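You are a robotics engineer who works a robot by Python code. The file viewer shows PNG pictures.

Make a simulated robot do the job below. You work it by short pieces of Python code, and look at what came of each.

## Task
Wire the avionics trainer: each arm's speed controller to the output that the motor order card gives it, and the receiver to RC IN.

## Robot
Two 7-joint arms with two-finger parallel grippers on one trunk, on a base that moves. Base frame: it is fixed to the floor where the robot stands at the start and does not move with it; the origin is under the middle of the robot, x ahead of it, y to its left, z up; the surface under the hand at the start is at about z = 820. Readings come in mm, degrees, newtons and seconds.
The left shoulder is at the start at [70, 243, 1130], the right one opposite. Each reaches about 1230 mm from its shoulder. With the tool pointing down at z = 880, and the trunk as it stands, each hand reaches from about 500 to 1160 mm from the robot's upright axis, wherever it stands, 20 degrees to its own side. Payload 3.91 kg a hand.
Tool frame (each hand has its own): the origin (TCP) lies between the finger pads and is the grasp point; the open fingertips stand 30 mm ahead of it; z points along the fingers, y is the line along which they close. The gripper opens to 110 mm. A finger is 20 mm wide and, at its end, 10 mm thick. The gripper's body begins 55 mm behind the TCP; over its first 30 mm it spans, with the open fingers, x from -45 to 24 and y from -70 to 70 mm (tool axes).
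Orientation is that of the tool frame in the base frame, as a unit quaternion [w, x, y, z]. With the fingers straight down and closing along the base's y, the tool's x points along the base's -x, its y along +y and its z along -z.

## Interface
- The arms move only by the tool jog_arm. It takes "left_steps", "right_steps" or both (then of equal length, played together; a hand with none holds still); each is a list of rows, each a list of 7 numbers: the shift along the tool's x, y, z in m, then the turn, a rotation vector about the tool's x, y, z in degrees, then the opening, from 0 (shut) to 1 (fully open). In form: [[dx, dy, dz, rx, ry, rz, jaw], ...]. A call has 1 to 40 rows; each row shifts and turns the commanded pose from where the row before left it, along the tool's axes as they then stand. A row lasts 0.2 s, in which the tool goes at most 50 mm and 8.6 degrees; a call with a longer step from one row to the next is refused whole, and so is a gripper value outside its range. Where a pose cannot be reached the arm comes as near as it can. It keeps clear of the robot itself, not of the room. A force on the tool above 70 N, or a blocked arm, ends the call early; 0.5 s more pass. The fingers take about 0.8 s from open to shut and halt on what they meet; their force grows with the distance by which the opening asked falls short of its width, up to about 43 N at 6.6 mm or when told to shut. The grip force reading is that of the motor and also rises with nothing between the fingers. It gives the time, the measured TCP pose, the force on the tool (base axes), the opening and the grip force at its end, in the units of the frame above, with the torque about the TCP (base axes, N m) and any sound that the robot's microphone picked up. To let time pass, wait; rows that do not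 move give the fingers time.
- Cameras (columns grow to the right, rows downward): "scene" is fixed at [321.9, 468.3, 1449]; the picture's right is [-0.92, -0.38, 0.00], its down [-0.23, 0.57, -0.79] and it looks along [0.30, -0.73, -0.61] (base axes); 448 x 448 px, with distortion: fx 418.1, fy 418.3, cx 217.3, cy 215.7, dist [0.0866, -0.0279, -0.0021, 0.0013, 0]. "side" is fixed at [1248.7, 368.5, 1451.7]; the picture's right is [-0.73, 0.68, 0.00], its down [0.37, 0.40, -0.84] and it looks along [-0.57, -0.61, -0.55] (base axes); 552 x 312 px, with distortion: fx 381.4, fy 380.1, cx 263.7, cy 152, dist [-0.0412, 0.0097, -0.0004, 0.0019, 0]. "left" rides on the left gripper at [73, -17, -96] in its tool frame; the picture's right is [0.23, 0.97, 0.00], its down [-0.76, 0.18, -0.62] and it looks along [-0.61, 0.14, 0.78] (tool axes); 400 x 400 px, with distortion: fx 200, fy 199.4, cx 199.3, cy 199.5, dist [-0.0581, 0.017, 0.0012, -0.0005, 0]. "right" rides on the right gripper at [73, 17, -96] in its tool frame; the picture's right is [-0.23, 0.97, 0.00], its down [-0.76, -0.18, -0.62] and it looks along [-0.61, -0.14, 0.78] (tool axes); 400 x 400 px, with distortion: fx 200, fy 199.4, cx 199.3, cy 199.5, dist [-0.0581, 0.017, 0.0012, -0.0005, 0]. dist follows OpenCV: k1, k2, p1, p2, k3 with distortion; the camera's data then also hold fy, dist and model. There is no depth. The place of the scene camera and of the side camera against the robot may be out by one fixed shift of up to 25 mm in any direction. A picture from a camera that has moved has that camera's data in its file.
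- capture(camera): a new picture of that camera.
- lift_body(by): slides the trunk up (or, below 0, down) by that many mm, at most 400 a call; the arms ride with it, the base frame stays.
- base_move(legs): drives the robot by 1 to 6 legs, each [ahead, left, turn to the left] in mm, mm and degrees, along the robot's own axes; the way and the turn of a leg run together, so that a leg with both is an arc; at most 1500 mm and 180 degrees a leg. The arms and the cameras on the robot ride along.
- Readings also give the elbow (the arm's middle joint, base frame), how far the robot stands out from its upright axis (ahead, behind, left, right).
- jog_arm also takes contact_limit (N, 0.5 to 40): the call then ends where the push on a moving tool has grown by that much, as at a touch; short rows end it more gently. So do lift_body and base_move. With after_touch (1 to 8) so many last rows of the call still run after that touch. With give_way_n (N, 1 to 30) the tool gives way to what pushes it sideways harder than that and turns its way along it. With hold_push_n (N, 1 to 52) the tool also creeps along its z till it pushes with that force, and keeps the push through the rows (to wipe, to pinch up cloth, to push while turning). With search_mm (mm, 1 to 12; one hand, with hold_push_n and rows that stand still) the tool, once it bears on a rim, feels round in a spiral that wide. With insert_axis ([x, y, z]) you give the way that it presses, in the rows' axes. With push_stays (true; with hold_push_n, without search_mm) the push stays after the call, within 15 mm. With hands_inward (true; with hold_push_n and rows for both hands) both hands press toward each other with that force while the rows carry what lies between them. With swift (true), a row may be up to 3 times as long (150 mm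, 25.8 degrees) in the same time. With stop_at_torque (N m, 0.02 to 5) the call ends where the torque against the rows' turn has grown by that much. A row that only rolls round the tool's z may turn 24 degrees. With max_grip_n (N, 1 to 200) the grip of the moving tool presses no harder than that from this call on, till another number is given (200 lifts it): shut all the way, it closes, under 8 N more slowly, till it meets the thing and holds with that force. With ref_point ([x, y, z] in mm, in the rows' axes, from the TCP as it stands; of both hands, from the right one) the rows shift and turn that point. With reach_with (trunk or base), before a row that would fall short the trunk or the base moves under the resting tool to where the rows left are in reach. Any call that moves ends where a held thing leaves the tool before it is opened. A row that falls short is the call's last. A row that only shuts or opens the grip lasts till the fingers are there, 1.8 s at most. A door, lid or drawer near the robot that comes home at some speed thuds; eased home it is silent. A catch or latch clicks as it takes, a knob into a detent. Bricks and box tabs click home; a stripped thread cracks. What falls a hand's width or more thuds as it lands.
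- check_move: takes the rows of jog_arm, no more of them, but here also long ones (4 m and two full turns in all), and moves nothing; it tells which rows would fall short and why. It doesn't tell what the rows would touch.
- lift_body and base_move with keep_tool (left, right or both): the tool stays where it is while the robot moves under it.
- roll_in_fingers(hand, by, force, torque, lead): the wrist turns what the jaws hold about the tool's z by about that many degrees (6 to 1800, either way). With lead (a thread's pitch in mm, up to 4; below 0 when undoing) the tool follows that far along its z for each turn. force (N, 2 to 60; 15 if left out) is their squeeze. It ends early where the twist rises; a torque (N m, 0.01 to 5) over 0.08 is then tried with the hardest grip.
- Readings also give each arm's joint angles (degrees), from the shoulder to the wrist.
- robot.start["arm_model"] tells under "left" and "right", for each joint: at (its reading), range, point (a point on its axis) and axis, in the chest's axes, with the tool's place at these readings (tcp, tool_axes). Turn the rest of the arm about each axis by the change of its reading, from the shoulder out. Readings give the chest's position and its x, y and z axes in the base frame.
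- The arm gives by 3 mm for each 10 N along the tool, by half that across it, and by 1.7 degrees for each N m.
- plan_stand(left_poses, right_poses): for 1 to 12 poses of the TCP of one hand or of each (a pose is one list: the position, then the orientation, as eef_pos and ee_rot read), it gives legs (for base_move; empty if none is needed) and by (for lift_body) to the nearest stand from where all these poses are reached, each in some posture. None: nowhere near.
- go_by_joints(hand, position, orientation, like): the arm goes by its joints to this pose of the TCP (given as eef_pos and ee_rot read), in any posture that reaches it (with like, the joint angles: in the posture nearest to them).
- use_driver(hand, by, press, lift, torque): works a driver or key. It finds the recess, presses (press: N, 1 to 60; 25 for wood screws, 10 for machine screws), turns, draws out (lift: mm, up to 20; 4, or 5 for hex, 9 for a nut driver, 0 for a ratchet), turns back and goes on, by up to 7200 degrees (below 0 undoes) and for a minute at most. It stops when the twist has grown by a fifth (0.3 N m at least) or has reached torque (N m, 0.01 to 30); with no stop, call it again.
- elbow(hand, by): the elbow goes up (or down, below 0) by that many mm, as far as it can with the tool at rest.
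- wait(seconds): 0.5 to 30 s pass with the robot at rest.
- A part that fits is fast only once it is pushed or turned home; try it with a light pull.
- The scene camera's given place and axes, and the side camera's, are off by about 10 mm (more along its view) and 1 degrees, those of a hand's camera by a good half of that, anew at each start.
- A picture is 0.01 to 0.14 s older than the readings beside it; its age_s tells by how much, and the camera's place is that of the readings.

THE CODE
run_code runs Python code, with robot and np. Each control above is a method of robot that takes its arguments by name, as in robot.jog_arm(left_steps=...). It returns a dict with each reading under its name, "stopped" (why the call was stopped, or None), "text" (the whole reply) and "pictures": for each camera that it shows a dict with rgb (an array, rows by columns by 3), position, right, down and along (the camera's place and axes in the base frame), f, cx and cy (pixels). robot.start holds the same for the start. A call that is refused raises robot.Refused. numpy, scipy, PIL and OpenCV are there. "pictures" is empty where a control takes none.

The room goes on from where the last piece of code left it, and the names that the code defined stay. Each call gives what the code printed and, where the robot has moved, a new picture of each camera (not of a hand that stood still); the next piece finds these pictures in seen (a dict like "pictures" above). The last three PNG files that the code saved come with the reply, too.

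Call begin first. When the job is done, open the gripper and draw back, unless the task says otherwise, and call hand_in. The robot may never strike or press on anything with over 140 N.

Request:
begin()

```text
The code runs in /workdir/runs/start0.
time_s: 0.0
left_eef_pos: [738.5, 40.7, 1100.1]
left_ee_rot: [-0.001, 0.0, 1.0, 0.001]
left_wrist_force: [-1.1, -0.7, 0.2]
left_wrist_torque: [0.04, 0.01, 0.03]
left_gripper_width: 109.7
left_finger_force: 0.0
left_joint angles: [88.7, 30.0, -70.0, 102.7, -87.1, 108.9, -107.1]
left_elbow: [554.2, 483.0, 1131.1]
right_eef_pos: [529.7, -516.0, 1147.5]
right_ee_rot: [0.001, 0.0, 1.0, -0.001]
right_wrist_force: [0.4, 0.8, 0.5]
right_wrist_torque: [0.0, 0.02, -0.03]
right_gripper_width: 110.1
right_finger_force: 0.0
right_joint angles: [7.2, 107.1, 8.4, 122.4, 112.5, -93.4, 33.3]
right_elbow: [88.0, -757.4, 1297.2]
trunk travel left (down, up): [-575.0, 365.0]
robot x, y, heading: [-4.0, -0.9, -0.0]
stands out: [795.0, 270.0, 568.0, 857.0]
chest position: [8.6, -3.2, 1129.3]
chest axes: [[1.0, 0.0, -0.0078], [0.0, 1.0, 0.003], [0.0078, -0.003, 1.0]]
at 0 s; pictures: scene, right, left, side
```

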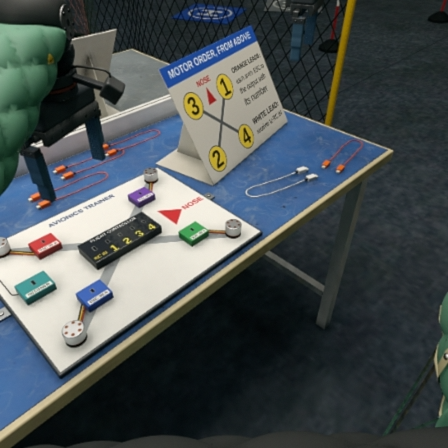

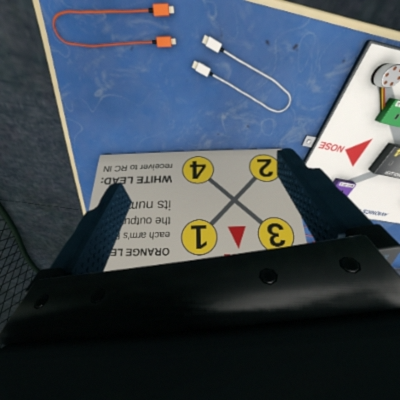

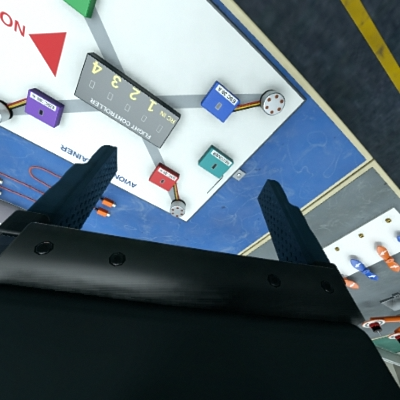

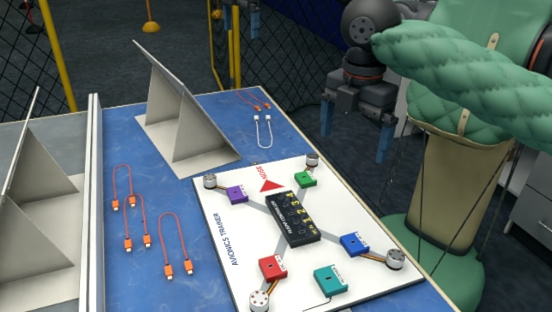

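```python
import numpy as np, cv2, pprint
from PIL import Image
s=robot.start
print(s.keys())
pprint.pprint(s['arm_model'])
for k,v in s['pictures'].items():
    print(k,{a:b for a,b in v.items() if a!='rgb'})
def save(img,name,sc=3,box=None):
    if box: img=img[box[1]:box[3],box[0]:box[2]]
    Image.fromarray(cv2.resize(img,None,fx=sc,fy=sc,interpolation=cv2.INTER_CUBIC)).save(name)
save(s['pictures']['scene']['rgb'],'a.png')
save(s['pictures']['side']['rgb'],'b.png')
save(s['pictures']['left']['rgb'],'c.png')
```

```text
dict_keys(['stopped', 'text', 'time_s', 'left_eef_pos', 'left_ee_rot', 'left_wrist_force', 'left_wrist_torque', 'left_gripper_width', 'left_finger_force', 'left_joint angles', 'left_elbow', 'right_eef_pos', 'right_ee_rot', 'right_wrist_force', 'right_wrist_torque', 'right_gripper_width', 'right_finger_force', 'right_joint angles', 'right_elbow', 'trunk travel left (down, up)', 'robot x, y, heading', 'stands out', 'chest position', 'chest axes', 'pictures', 'arm_model'])
{'left': {'at': [88.7, 30.04, -70.0, 102.73, -87.11, 108.9, -107.08],
          'axis': [[0.0, -1.0, 0.003],
                   [0.015, 0.003, 0.9999],
                   [-0.8656, -0.5006, 0.0144],
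                   [0.1571, -0.2988, -0.9413],
                   [-0.273, 0.9028, -0.3322],
                   [0.9558, 0.2938, 0.0127],
                   [-0.0148, 0.0046, 0.9999]],
          'point': [[61.2, 159.2, 0.7],
                    [61.2, 245.9, 0.5],
                    [201.6, 327.1, -1.9],
                    [546.9, 486.4, 5.2],
                    [625.8, 353.7, 60.5],
                    [718.4, 47.2, 173.3],
                    [719.3, 47.0, 118.3]],
          'range': [[-66.0, 170.0],
                    [-23.0, 147.0],
                    [-147.0, 147.0],
                    [2.0, 144.0],
                    [-164.0, 164.0],
                    [-115.0, 115.0],
                    [-172.0, 172.0]],
          'slides': [False, False, False, False, False, False, False],
          'tcp': [721.3, 46.3, -16.7],
          'tool_axes': [[-0.9999, 0.0, -0.0148],
                        [0.0001, 1.0, -0.0046],
                        [0.0148, -0.0046, -0.9999]]},
 'right': {'at': [7.16, 107.14, 8.42, 122.42, 112.51, -93.42, 33.31],
           'axis': [[0.0, -1.0, 0.003],
                    [-0.9912, -0.0004, -0.1323],
                    [-0.039, -0.9547, 0.295],
                    [-0.2703, 0.2943, 0.9167],
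                    [0.833, 0.5489, 0.0693],
                    [0.5495, -0.8354, 0.0127],
                    [0.015, -0.0053, -0.9999]],
           'point': [[61.2, -152.5, 1.7],
                     [61.2, -239.1, 1.9],
                     [54.8, -394.0, 49.8],
                     [75.8, -753.8, 171.5],
                     [226.7, -695.1, 197.2],
                     [509.5, -508.8, 220.7],
                     [510.3, -509.1, 165.7]],
           'range': [[-66.0, 170.0],
                     [-23.0, 147.0],
                     [-147.0, 147.0],
                     [2.0, 144.0],
                     [-164.0, 164.0],
                     [-115.0, 115.0],
                     [-172.0, 172.0]],
           'slides': [False, False, False, False, False, False, False],
           'tcp': [512.4, -509.8, 30.7],
           'tool_axes': [[-0.9999, -0.0005, -0.015],
                         [-0.0004, 1.0, -0.0053],
                         [0.015, -0.0053, -0.9999]]}}
scene {'position': array([ 321.9,  468.3, 1449. ]), 'right': array([-0.9241, -0.3823,  0.    ]), 'down': array([-0.2343,  0.5664, -0.7901]), 'along': array([ 0.302 , -0.7301, -0.613 ]), 'f': 418.1, 'cx': 217.3, 'cy': 215.7, 'fy': 418.3, 'dist': array([ 0.0866, -0.0279, -0.0021,  0.0013,  0.    ]), 'model': 'radial', 'age_s': 0.045}
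right {'position': array([ 456.5, -499.4, 1243.5]), 'right': array([ 2.269e-01,  9.740e-01, -3.000e-04]), 'down': array([ 0.7617, -0.1772,  0.6232]), 'along': array([ 0.6069, -0.1417, -0.782 ]), 'f': 200.0, 'cx': 199.3, 'cy': 199.5, 'fy': 199.4, 'dist': array([-0.0581,  0.017 ,  0.0012, -0.0005,  0.    ]), 'model': 'radial', 'age_s': 0.04}
left {'position': array([ 666.4,   23.7, 1195.8]), 'right': array([-0.2267,  0.9739,  0.0025]), 'down': array([0.7633, 0.1761, 0.6216]), 'along': array([ 0.605 ,  0.1428, -0.7833]), 'f': 200.0, 'cx': 199.3, 'cy': 199.5, 'fy': 199.4, 'dist': array([-0.0581,  0.017 ,  0.0012, -0.0005,  0.    ]), 'model': 'radial', 'age_s': 0.038}
side {'position': array([1248.7,  368.5, 1451.7]), 'right': array([-0.7324,  0.6809,  0.    ]), 'down': array([ 0.3731,  0.4013, -0.8365]), 'along': array([-0.5696, -0.6127, -0.5479]), 'f': 381.4, 'cx': 263.7, 'cy': 152.0, 'fy': 380.1, 'dist': array([-0.0412,  0.0097, -0.0004,  0.0019,  0.    ]), 'model': 'radial', 'age_s': 0.013}
at 0 s; pictures: a.png, b.png, c.png
```

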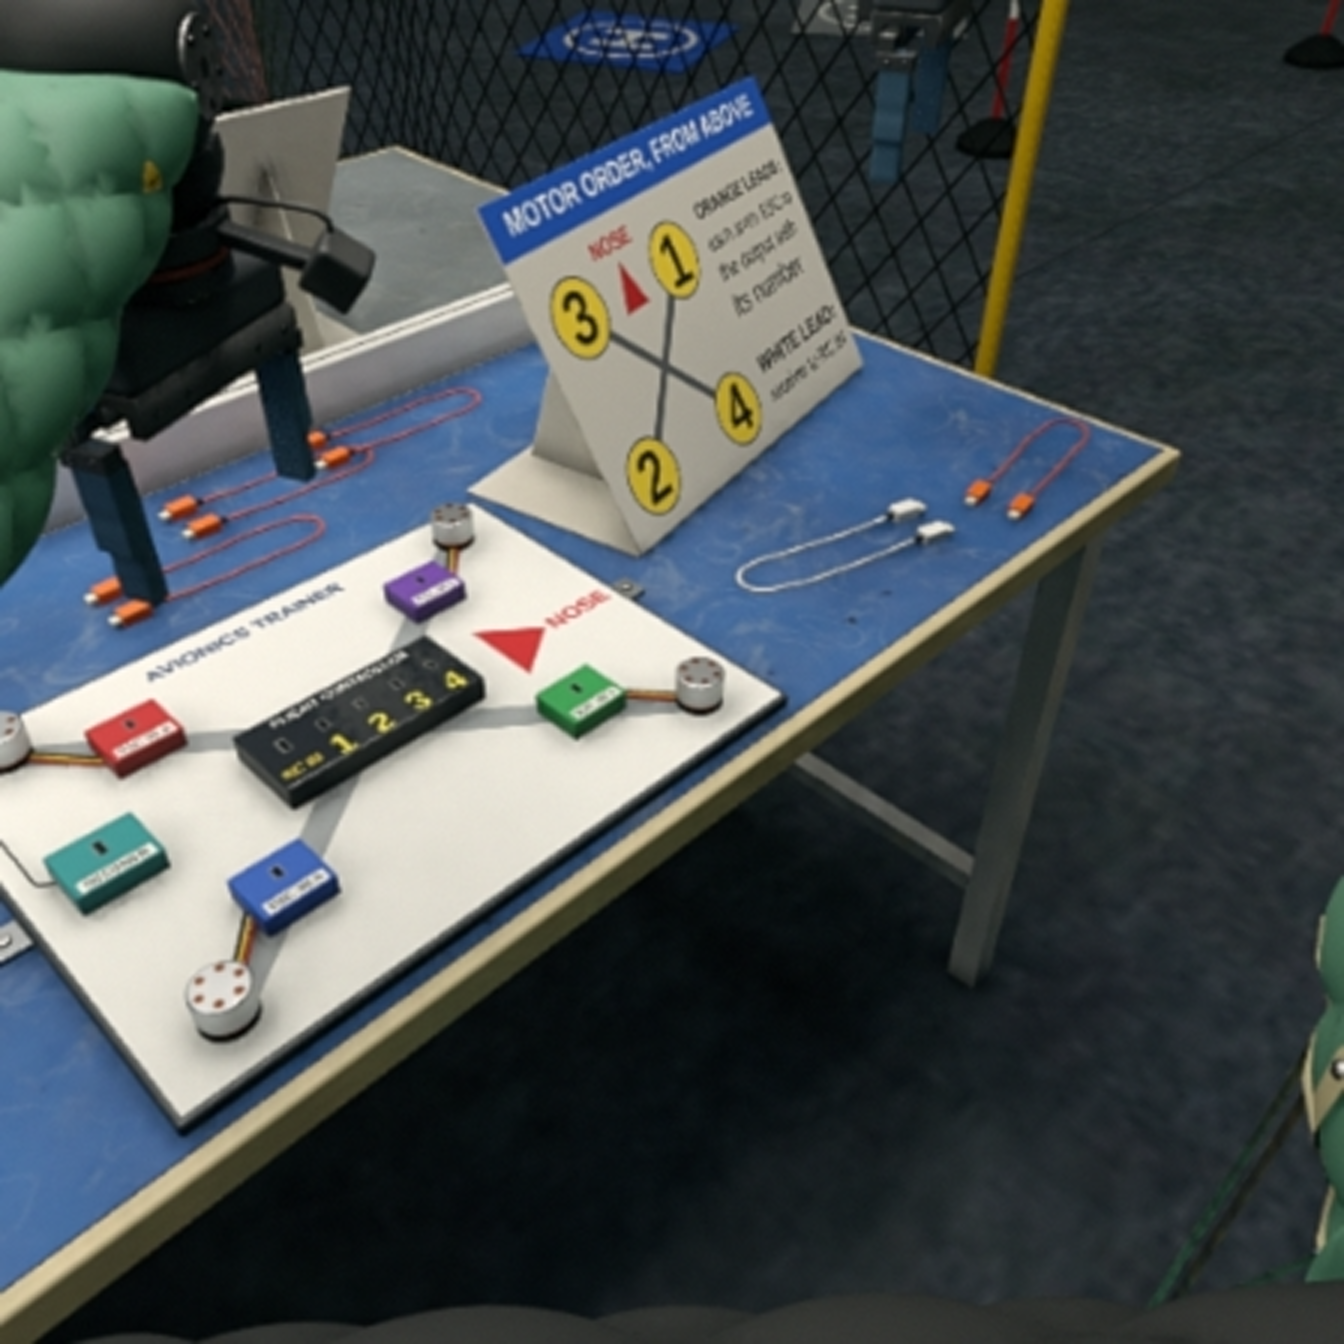

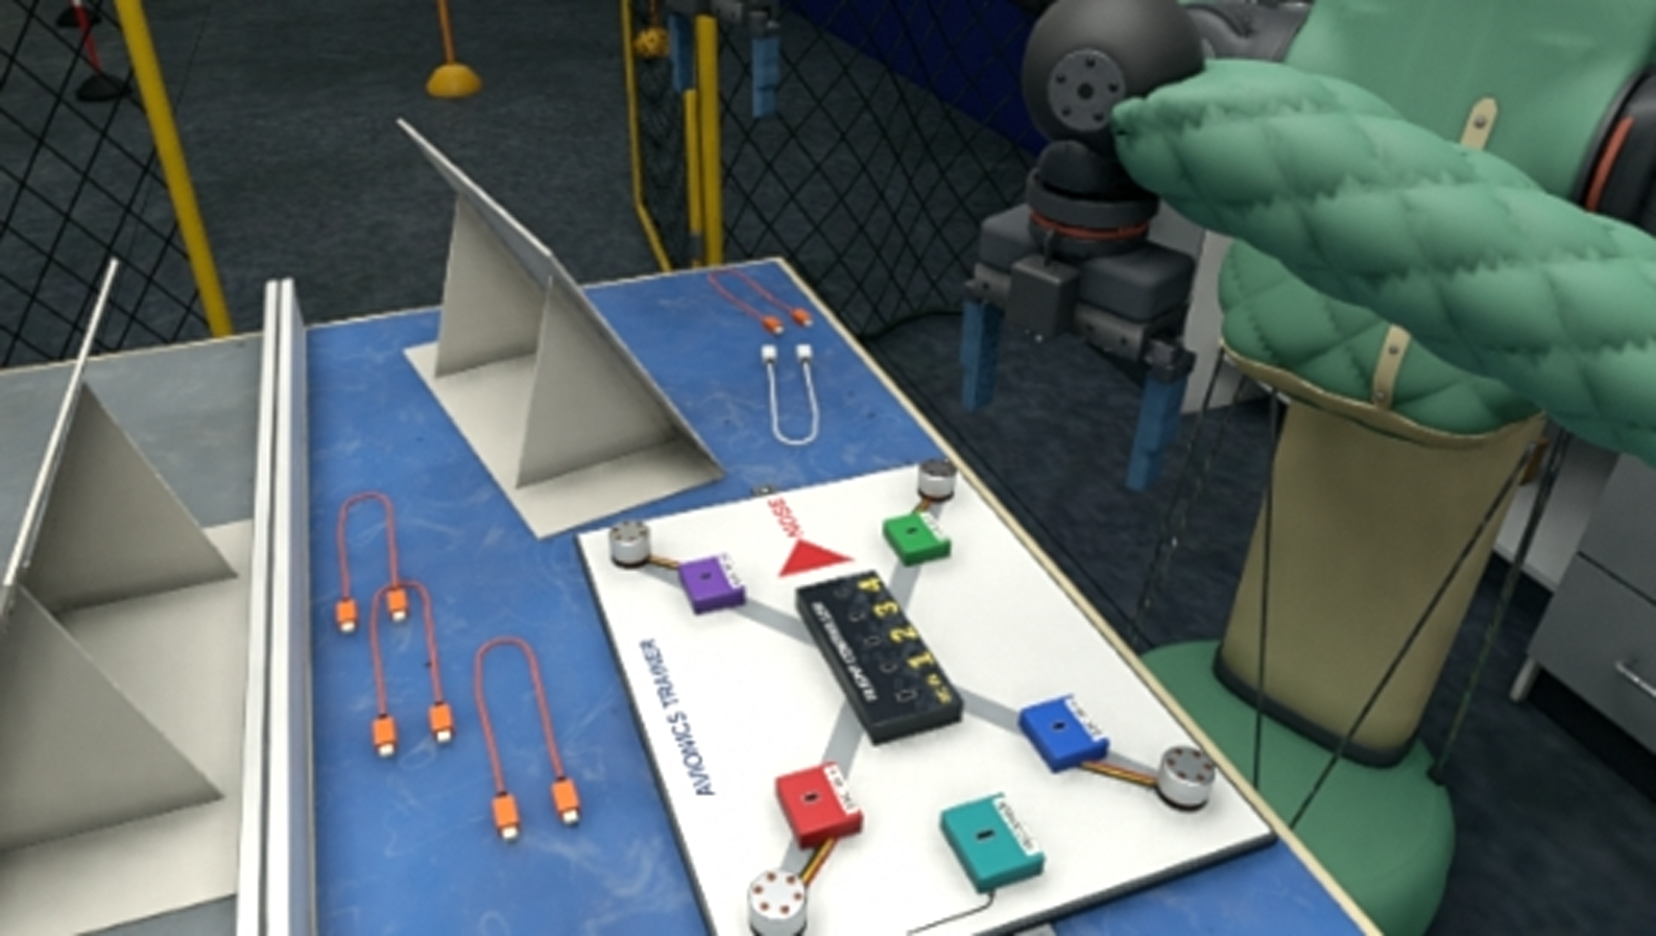

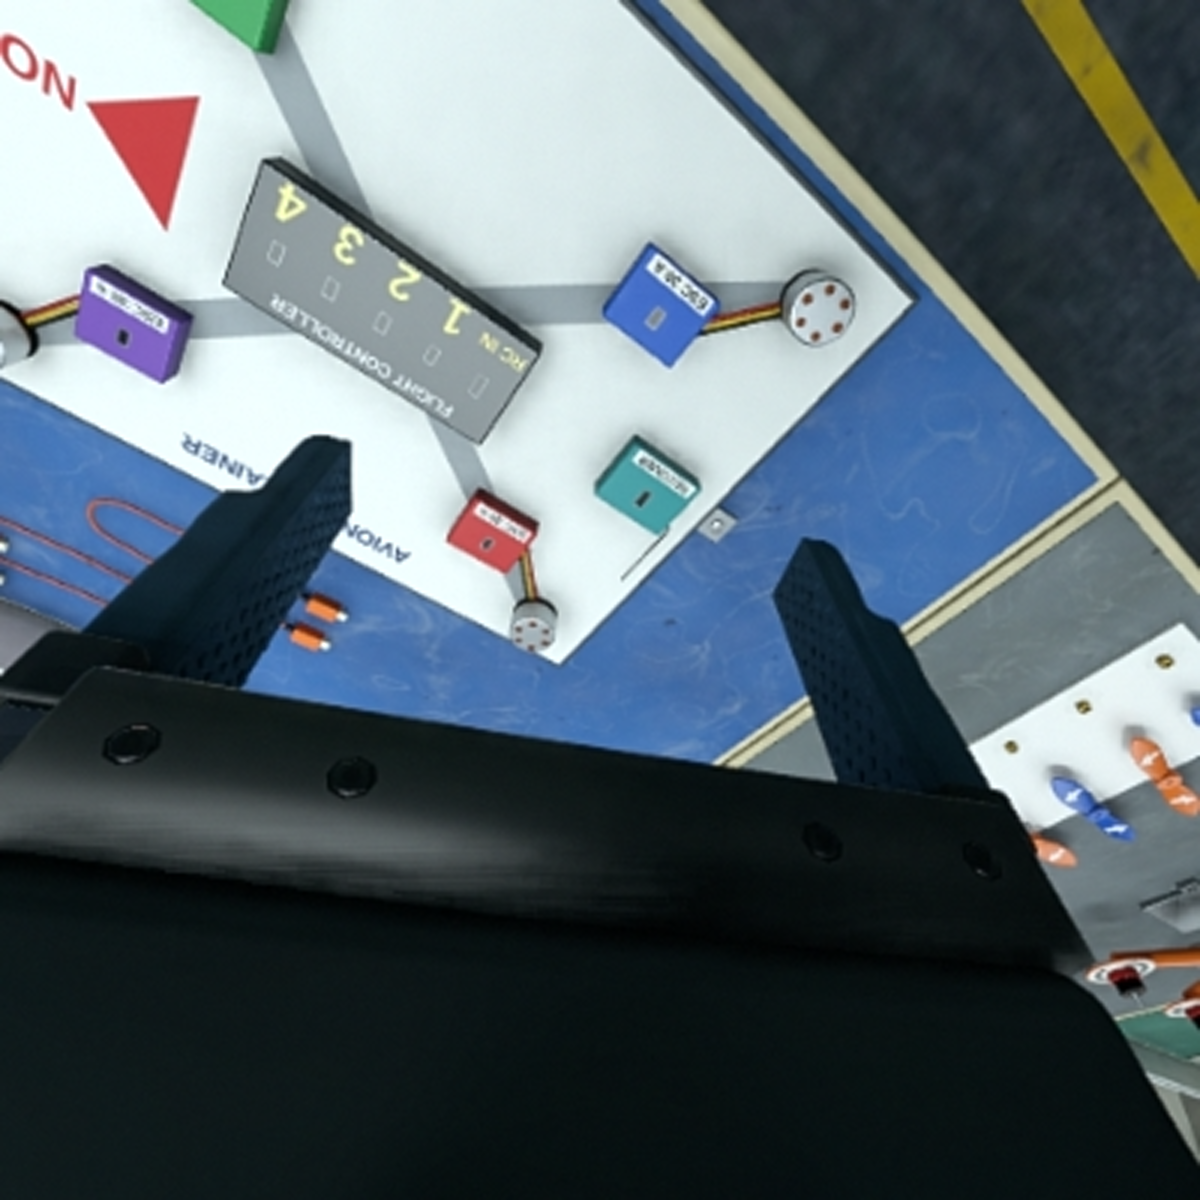

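```python
import time
from scipy.spatial.transform import Rotation as Rot, Slerp
def K(c): return np.array([[c['f'],0,c['cx']],[0,c['fy'],c['cy']],[0,0,1.]])
def Rc(c):
    M=np.array([c['right'],c['down'],c['along']],float)
    u,_,vt=np.linalg.svd(M); return u@vt
def proj(c,P):
    P=np.atleast_2d(np.array(P,float))
    X=(P-c['position'])@Rc(c).T
    x=X[:,0]/X[:,2]; y=X[:,1]/X[:,2]
    k1,k2,p1,p2,k3=c['dist']; r2=x*x+y*y
    d=1+k1*r2+k2*r2**2+k3*r2**3
    xd=x*d+2*p1*x*y+p2*(r2+2*x*x); yd=y*d+p1*(r2+2*y*y)+2*p2*x*y
    uv=np.stack([c['f']*xd+c['cx'],c['fy']*yd+c['cy']],1)
    uv[(X[:,2]<=0)|(r2>2.6)]=-1e4
    return uv
def ray(c,uv):
    p=cv2.undistortPointsIter(np.array([[uv]],float),K(c),np.array(c['dist'],float),None,None,(3,50,1e-9))[0,0]
    d=Rc(c).T@np.array([p[0],p[1],1.]); return d/np.linalg.norm(d)
def hit(c,uv,z):
    d=ray(c,uv); return c['position']+d*(z-c['position'][2])/d[2]
def tri(obs):
    A=np.zeros((3,3));b=np.zeros(3)
    for c,uv in obs:
        d=ray(c,uv); M=np.eye(3)-np.outer(d,d); A+=M;b+=M@c['position']
    P=np.linalg.solve(A,b)
    return P,[np.round(proj(c,P)[0]-uv,1) for c,uv in obs]
def ortho(c,x0,x1,y0,y1,z,sc=1.5,grid=50,name=None):
    # up = +x, left = +y
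    H=int((x1-x0)*sc);W=int((y1-y0)*sc)
    xs=x1-np.arange(H)/sc; ys=y1-np.arange(W)/sc
    X,Y=np.meshgrid(xs,ys,indexing='ij')
    uv=proj(c,np.stack([X.ravel(),Y.ravel(),np.full(X.size,z)],1)).astype(np.float32)
    im=cv2.remap(c['rgb'],uv[:,0].reshape(H,W),uv[:,1].reshape(H,W),cv2.INTER_CUBIC)
    if grid:
        ov=im.copy()
        for x in np.arange(np.ceil(x0/grid)*grid,x1,grid):
            r=int(round((x1-x)*sc)); cv2.line(ov,(0,r),(W,r),(255,255,0),1)
        for y in np.arange(np.ceil(y0/grid)*grid,y1,grid):
            q=int(round((y1-y)*sc)); cv2.line(ov,(q,0),(q,H),(255,255,0),1)
        im=cv2.addWeighted(ov,0.35,im,0.65,0)
        for x in np.arange(np.ceil(x0/grid)*grid,x1,grid):
            r=int(round((x1-x)*sc)); cv2.putText(im,'%d'%x,(2,r-2),0,0.4,(255,0,255),1)
        for y in np.arange(np.ceil(y0/grid)*grid,y1,grid):
            q=int(round((y1-y)*sc)); cv2.putText(im,'%d'%y,(q+2,12),0,0.4,(255,0,255),1)
    if name: Image.fromarray(im).save(name)
    return im
P0=s['pictures']
ortho(P0['scene'],350,1150,-750,350,815,1.2,name='a.png')
ortho(P0['side'],350,1150,-750,350,815,1.2,name='b.png')
ortho(P0['left'],350,1150,-750,350,815,1.2,name='c.png');
```

```text
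at 0 s; pictures: a.png, b.png, c.png
```

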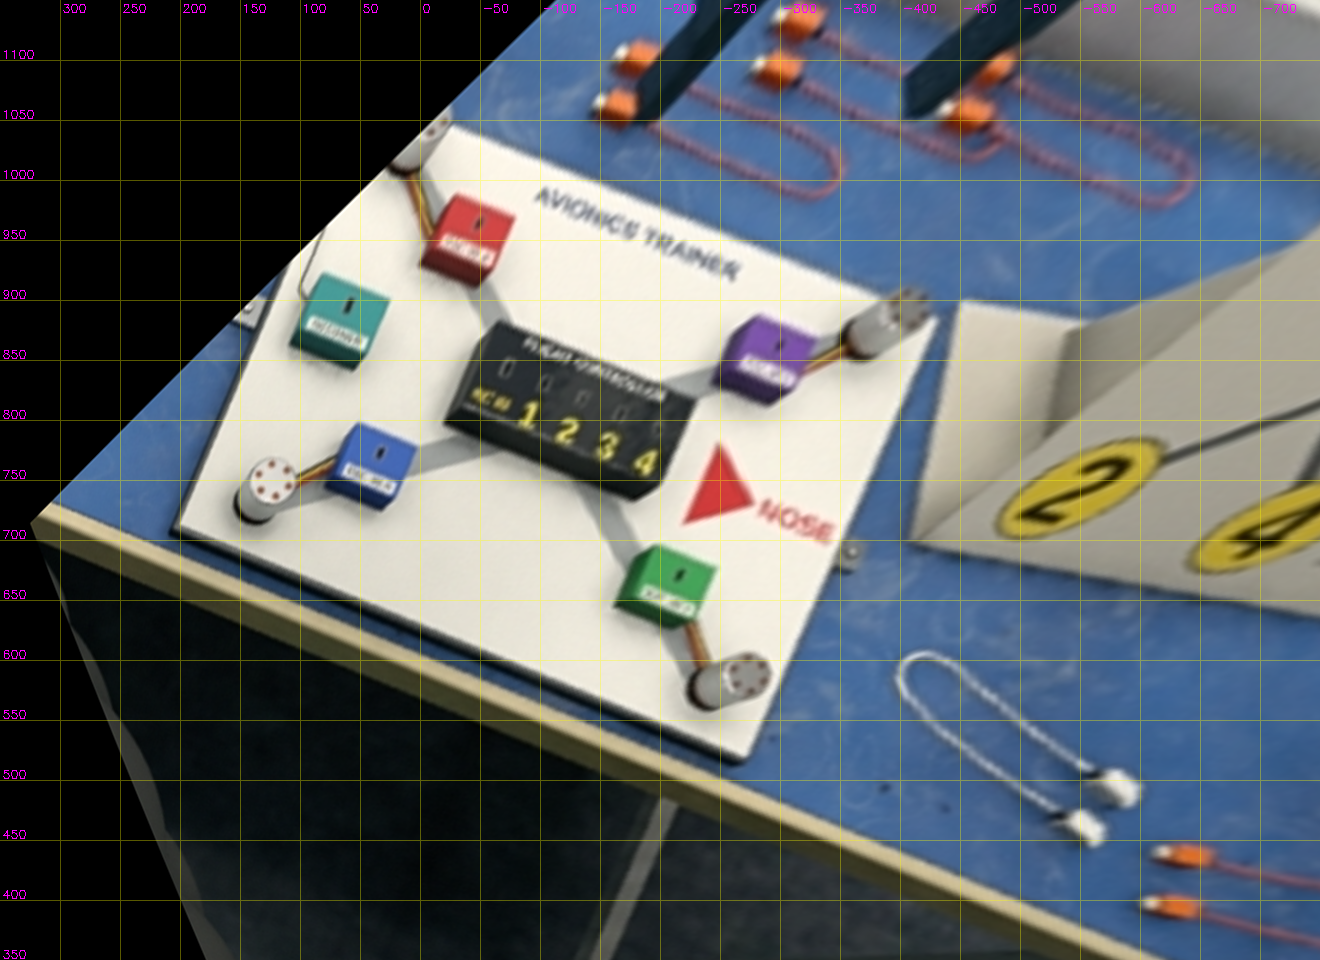

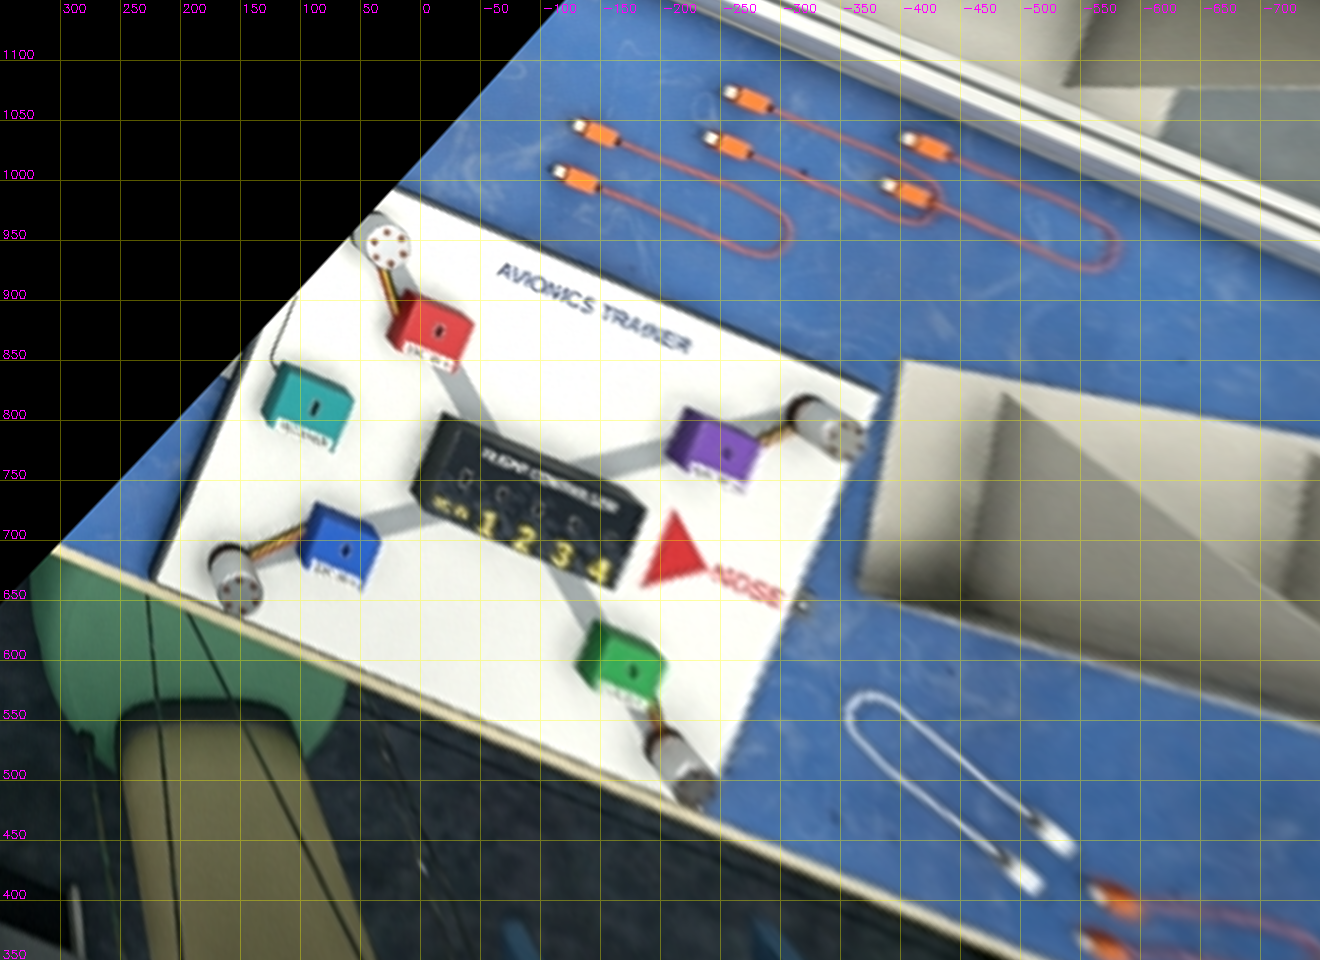

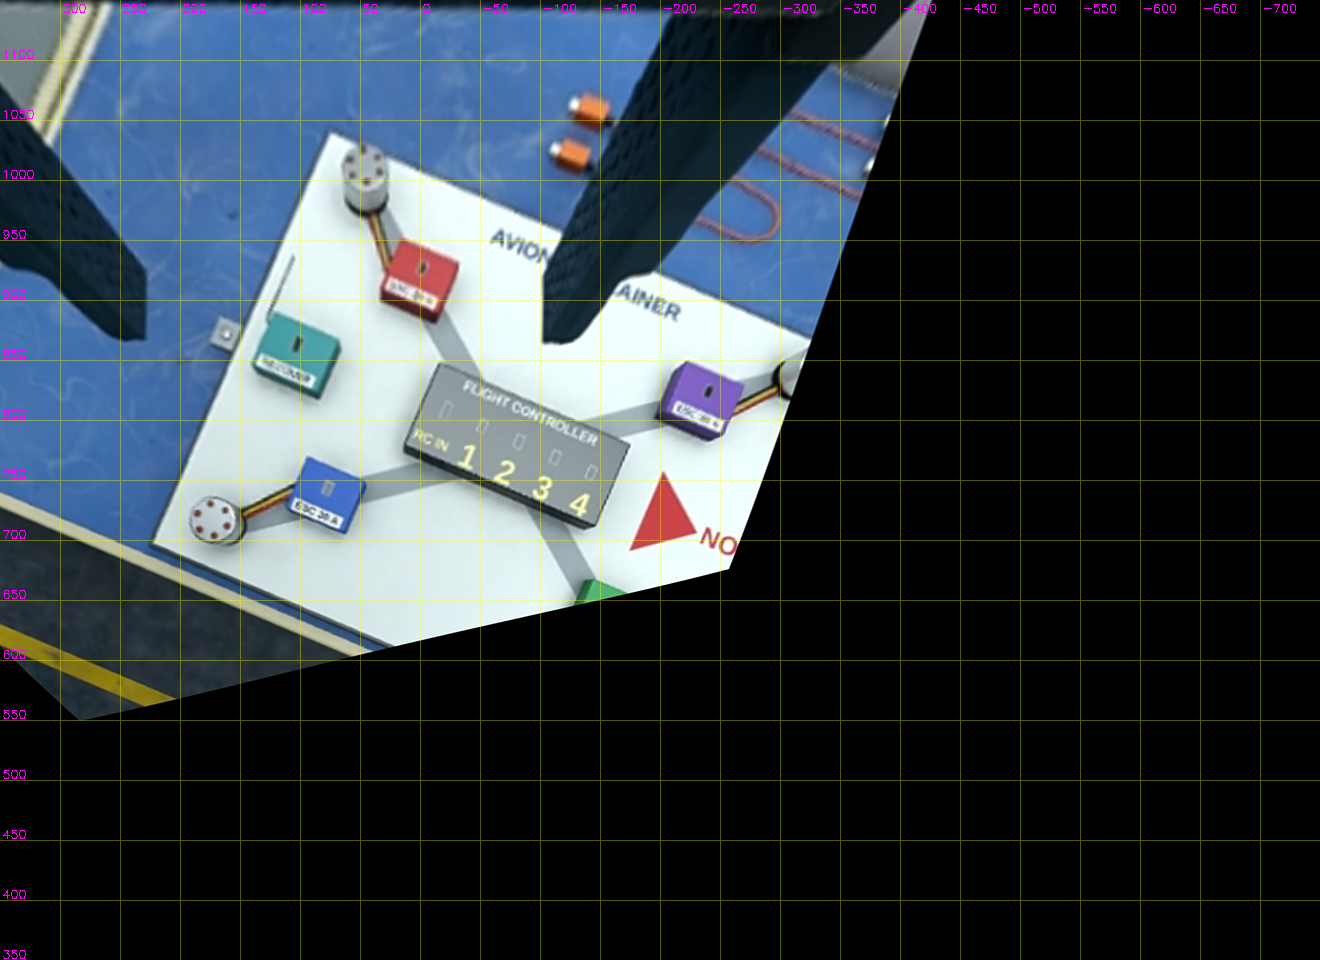

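```python
ST={'r':s}
JAW={'left':1.0,'right':1.0}
def q2R(q): return Rot.from_quat([q[1],q[2],q[3],q[0]]).as_matrix()
def R2q(R):
    q=Rot.from_matrix(R).as_quat(); return [float(q[3]),float(q[0]),float(q[1]),float(q[2])]
def pose(h,r=None):
    r=r or ST['r']; return np.array(r[h+'_eef_pos'],float),q2R(r[h+'_ee_rot'])
def upd(r):
    ST['r']=r
    if r.get('stopped'): print('STOPPED:',r['stopped'])
    for l in r['text'].split('\n'):
        if 'sound' in l.lower() or 'heard' in l.lower(): print(l)
    return r
def mkrows(p0,R0,p1,R1,jaw,step=25,astep=6,n=None,ease=True):
    d=np.linalg.norm(p1-p0); rv=Rot.from_matrix(R0.T@R1).as_rotvec(); a=np.degrees(np.linalg.norm(rv))
    if n is None: n=max(1,int(np.ceil(max(d/step,a/astep))))
    rows=[];R=R0
    for i in range(n):
        dp=R.T@((p1-p0)/n)/1000
        rows.append([*map(float,dp),*map(float,np.degrees(rv/n)),float(jaw)])
        R=R@Rot.from_rotvec(rv/n).as_matrix()
    return rows
def pathrows(h,wps,jaw=None,step=25,astep=6):
    p,R=pose(h); rows=[]
    if jaw is None: jaw=JAW[h]
    for (p1,R1) in wps:
        p1=np.array(p1,float)
        if R1 is None: R1=R
        rows+=mkrows(p,R,p1,R1,jaw,step,astep); p,R=p1,R1
    return rows
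def path(h,wps,jaw=None,step=25,astep=6,quiet=False,**kw):
    if jaw is not None: JAW[h]=jaw
    rows=pathrows(h,wps,None,step,astep)
    for i in range(0,len(rows),40):
        r=upd(robot.jog_arm(**{h+'_steps':rows[i:i+40]},**kw))
        if r['stopped']: break
    p,R=pose(h); pt=np.array(wps[-1][0],float); Rt=wps[-1][1]
    if not quiet: print(h,'at',p,'err',np.round(p-pt,1),'aerr',None if Rt is None else np.round(np.degrees(Rot.from_matrix(R@Rt.T).as_rotvec()),1),'F',r[h+'_wrist_force'],'w',r[h+'_gripper_width'],'J',r[h+'_joint angles'])
    return r
def goto(h,p,R=None,**kw): return path(h,[(p,R)],**kw)
def chk(h,wps):
    p,R=pose(h); rows=[]
    for (p1,R1) in wps:
        p1=np.array(p1,float)
        if R1 is None: R1=R
        rows+=mkrows(p,R,p1,R1,JAW[h],60,15); p,R=p1,R1
    r=robot.check_move(**{h+'_steps':rows}); print(r['text']); return r
RD=np.array([[-1,0,0],[0,1,0],[0,0,-1.]])
def Rz(a): return Rot.from_euler('z',a,degrees=True).as_matrix()
def Ry(a): return Rot.from_euler('y',a,degrees=True).as_matrix()
def Rx(a): return Rot.from_euler('x',a,degrees=True).as_matrix()
def ori(yaw,tilt=0,roll=0):
    # yaw: heading of tool x (camera side); tilt>0: fingers point toward that heading, camera on top
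    return Rz(yaw-180)@RD@Ry(tilt)@Rx(roll)
print(np.round(ori(0,45),2))
VIEWS=[]
def snap(h,keep=True):
    r=robot.capture(camera=h); c=dict(r['pictures'][h])
    if h in('left','right'):
        c['hand']=h; c['tcp'],c['R']=pose(h)
        if keep: VIEWS.append(c)
    return c
r=robot.capture(camera='left'); print(r.keys()); print(r['text'])
# FK
AM=s['arm_model']
def fk(h,q,chest=None,all=False):
    m=AM[h]; R=np.eye(3); t=np.zeros(3); pts=[];axs=[]
    for i in range(7):
        a=np.array(m['axis'][i]);a=a/np.linalg.norm(a); p=np.array(m['point'][i])
        pts.append(R@p+t); axs.append(R@a)
        Ri=Rot.from_rotvec(a*np.radians(q[i]-m['at'][i])).as_matrix()
        t=R@(p-Ri@p)+t; R=R@Ri
    P=R@np.array(m['tcp'])+t; T=R@np.array(m['tool_axes']).T
    if chest is None: chest=(np.array(ST['r']['chest position']),np.array(ST['r']['chest axes']).T)
    cp,cR=chest
    if all: return cR@P+cp,cR@T,np.array(pts)@cR.T+cp,np.array(axs)@cR.T
    return cR@P+cp,cR@T
print(fk('left',s['left_joint angles'],all=True))
chk('left',[([740,-40,1000],ori(180-23,0))]);
```

```text
[[ 0.71  0.    0.71]
 [ 0.   -1.    0.  ]
 [ 0.71  0.   -0.71]]
dict_keys(['stopped', 'text', 'taken', 'pictures'])
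taken
(array([ 729.81388052,   42.76399809, 1107.12323561]), array([[-1.00001738e+00,  6.73814933e-04,  6.68758709e-03],
       [ 6.53628611e-04,  1.00001333e+00, -1.74444042e-03],
       [-6.68865456e-03, -1.74087296e-03, -1.00003114e+00]]), array([[  69.80546   ,  155.9979    , 1130.00024   ],
       [  69.8039    ,  242.6985    , 1130.06034   ],
       [ 210.24182813,  323.80765053, 1126.80752827],
       [ 555.70830116,  482.84535225, 1131.68955508],
       [ 635.02094999,  349.9683893 , 1185.97626641],
       [ 728.45542769,   43.12141114, 1297.14894104],
       [ 728.90921404,   43.07846011, 1242.14118197]]), array([[ 2.33998947e-05, -1.00000450e+00,  0.00000000e+00],
       [ 2.27988323e-02,  2.99994899e-07,  9.99774999e-01],
       [-8.65806146e-01, -5.00020935e-01,  1.96571449e-02],
       [ 1.49550676e-01, -2.96094443e-01, -9.43413511e-01],
       [-2.75466662e-01,  9.03851911e-01, -3.27415557e-01],
       [ 9.55961659e-01,  2.93508226e-01,  5.78528729e-03],
       [-6.68745264e-03,  1.74440535e-03,  1.00001104e+00]]))
every row is in reach
at 0 s; pictures: scene, side
```

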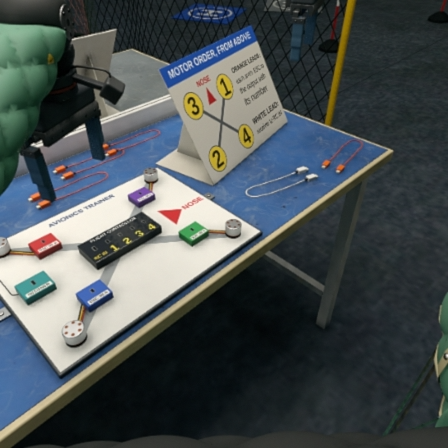

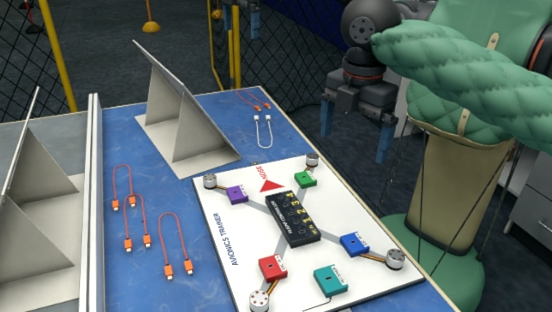

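```python
snap('left');snap('right')
r=goto('left',[780,-20,1010],ori(-113,15))
print(r['text'])
c=snap('left'); save(c['rgb'],'a.png')
```

```text
left at [ 780.4  -21.3 1010.2] err [ 0.4 -1.3  0.2] aerr [ 0.1 -0.3 -0. ] F [0.2, 0.1, -0.8] w 109.7 J [86.7, 28.2, -78.3, 95.8, -81.7, 89.4, -45.2]
time_s: 3.0
left_eef_pos: [780.4, -21.3, 1010.2]
left_ee_rot: [-0.106, -0.547, 0.827, -0.073]
left_wrist_force: [0.2, 0.1, -0.8]
left_wrist_torque: [-0.01, 0.01, -0.03]
left_gripper_width: 109.7
left_finger_force: 0.0
left_joint angles: [86.7, 28.2, -78.3, 95.8, -81.7, 89.4, -45.2]
left_elbow: [562.3, 467.1, 1113.3]
right_eef_pos: [529.7, -516.3, 1147.5]
right_ee_rot: [0.0, 0.0, 1.0, 0.0]
right_wrist_force: [0.2, -0.6, 0.2]
right_wrist_torque: [-0.01, 0.03, 0.04]
right_gripper_width: 110.1
right_finger_force: 0.2
right_joint angles: [7.2, 106.8, 8.2, 122.6, 112.2, -93.4, 33.4]
right_elbow: [83.7, -758.8, 1302.9]
left joints allow a turn about the tool's z of: [120.0, -220.0]
trunk travel left (down, up): [-575.0, 365.0]
robot x, y, heading: [-4.0, -0.9, -0.0]
stands out: [857.0, 270.0, 549.0, 858.0]
chest position: [9.3, -2.7, 1134.5]
chest axes: [[1.0, 0.0, -0.0081], [0.0, 1.0, 0.0032], [0.0081, -0.0032, 1.0]]
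at 3 s; pictures: scene, left, side, a.png
```

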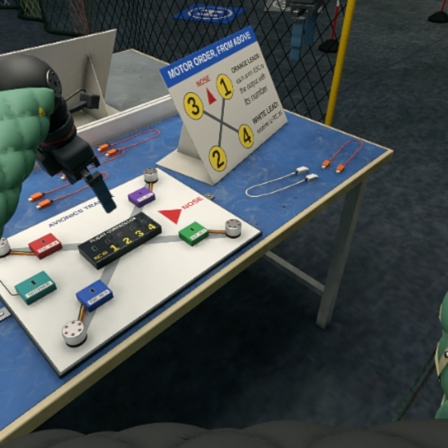

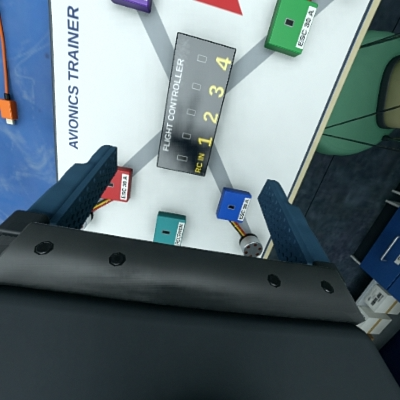

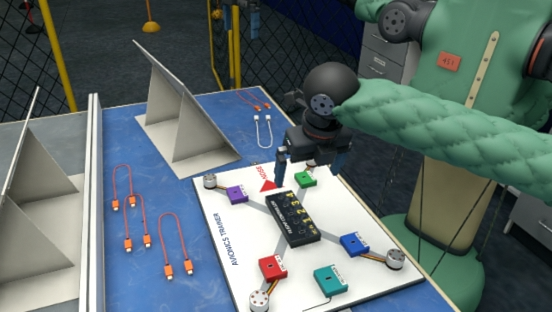

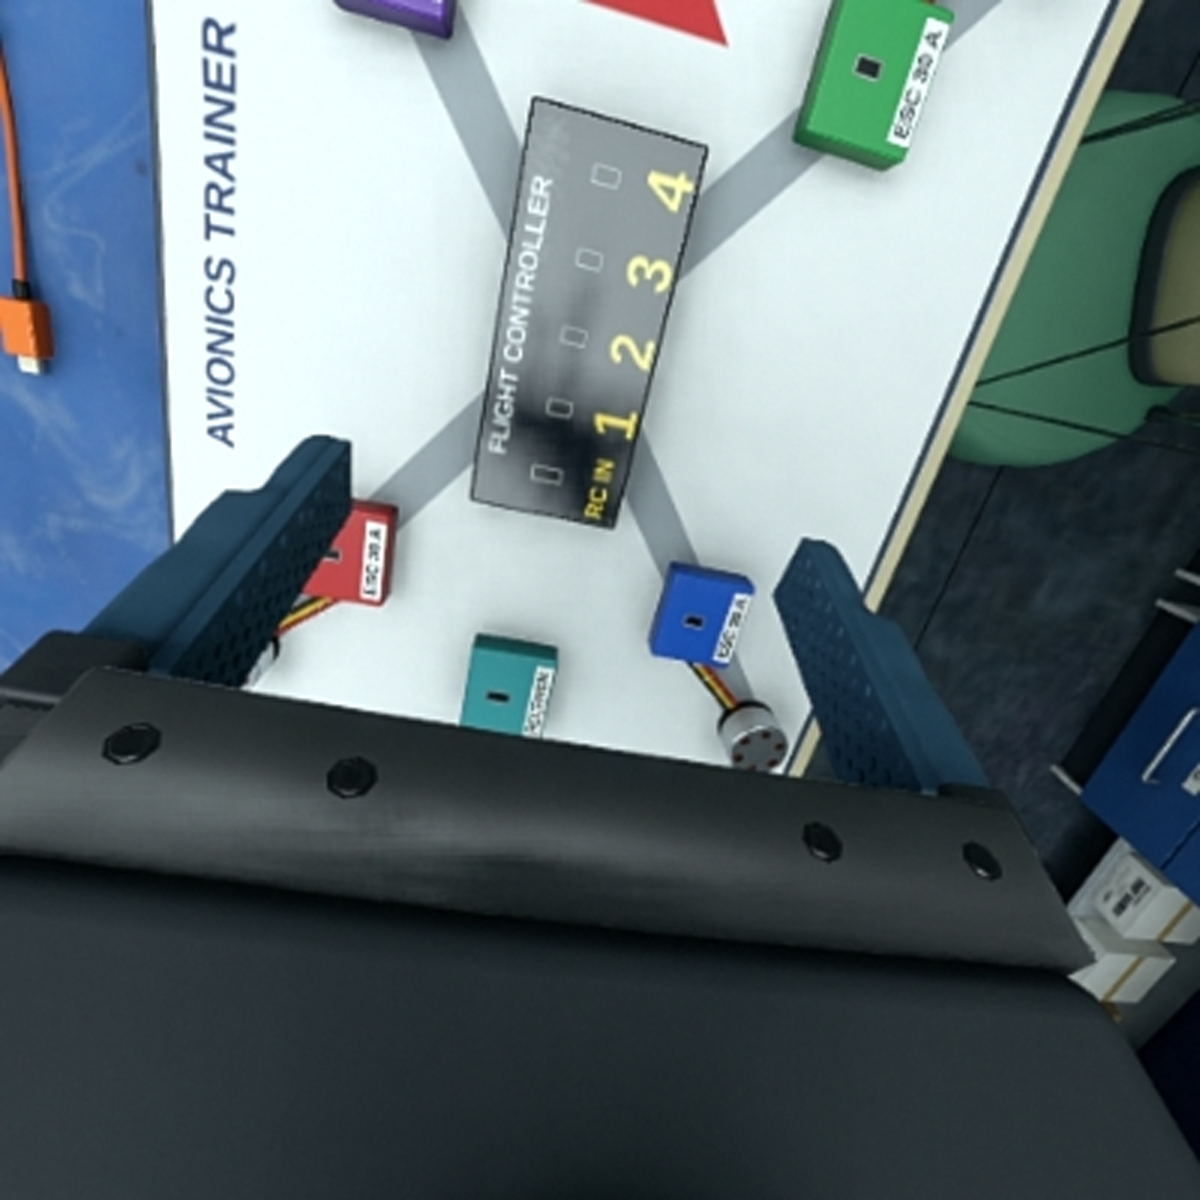

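```python
CAMP={'left':np.array([73,-17,-96.]),'right':np.array([73,17,-96.])}
def lookpose(h,T,ztcp,R):
    # target appears on a ray 20 deg from tool z
    d=np.array([-0.36,0.08 if h=='left' else -0.08,0.93]); d=R@d
    off=R@CAMP[h]
    k=(ztcp+off[2]-T[2])/(-d[2])
    return np.array(T,float)-d*k-off
def look(h,T,ztcp,yaw,tilt,roll=0,**kw):
    R=ori(yaw,tilt,roll); p=lookpose(h,T,ztcp,R)
    r=goto(h,p,R,**kw); robot.wait(seconds=0.5) if False else None
    return snap(h)
def mont(cs,name,sc=1.5,cols=3,box=(0,0,400,280)):
    ims=[cv2.resize(c['rgb'][box[1]:box[3],box[0]:box[2]],None,fx=sc,fy=sc,interpolation=cv2.INTER_CUBIC) for c in cs]
    while len(ims)%cols: ims.append(ims[0]*0)
    Image.fromarray(np.vstack([np.hstack(ims[i:i+cols]) for i in range(0,len(ims),cols)])).save(name)
FC=np.array([775,-78,835.])
cs=[]
for yaw,tilt,z in [(-113,35,915),(-113,0,915),(-150,25,915),(-190,10,930),(-75,25,915),(-30,25,915)]:
    cs.append(look('left',FC,z,yaw,tilt))
mont(cs,'a.png')
save(cs[0]['rgb'],'b.png',4,(50,0,350,280))
```

```text
left at [793.4 -27.3 916.3] err [-2.4  0.7  1.3] aerr [ 0.   0.3 -0.1] F [0.6, 0.1, 0.6] w 109.7 J [74.2, 29.9, -73.2, 91.7, -75.2, 78.2, -55.2]
left at [775.9 -73.1 914.8] err [ 0.7 -0.3 -0.2] aerr [ 0.  0. -0.] F [0.0, -0.7, 0.6] w 109.7 J [86.2, 20.7, -87.4, 94.1, -93.9, 91.2, -39.8]
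left at [807.5 -56.3 915.8] err [-0.6  1.3  0.8] aerr [-0.   0.   0.4] F [-0.6, 0.7, 0.2] w 109.7 J [80.0, 20.4, -78.8, 81.1, -75.7, 95.2, -88.0]
left at [790.3 -80.8 929.2] err [ 0.1 -0.6 -0.8] aerr [ 0.1 -0.1 -0.4] F [-0.9, -0.5, -1.0] w 109.7 J [84.6, 17.2, -83.3, 86.1, -87.3, 99.5, -120.9]
left at [764.9 -40.3 917. ] err [1.  0.4 2. ] aerr [-0.3 -0.  -0.2] F [0.7, -0.5, -0.9] w 109.7 J [78.4, 32.0, -78.5, 104.5, -96.7, 72.0, -4.3]
left at [742.  -59.9 913.8] err [ 1.2 -0.4 -1.2] aerr [ 0.1 -0.   0.5] F [0.1, -0.7, -0.3] w 109.7 J [78.7, 28.5, -80.4, 111.5, -117.9, 81.8, 52.2]
at 17 s; pictures: scene, left, side, a.png, b.png
```

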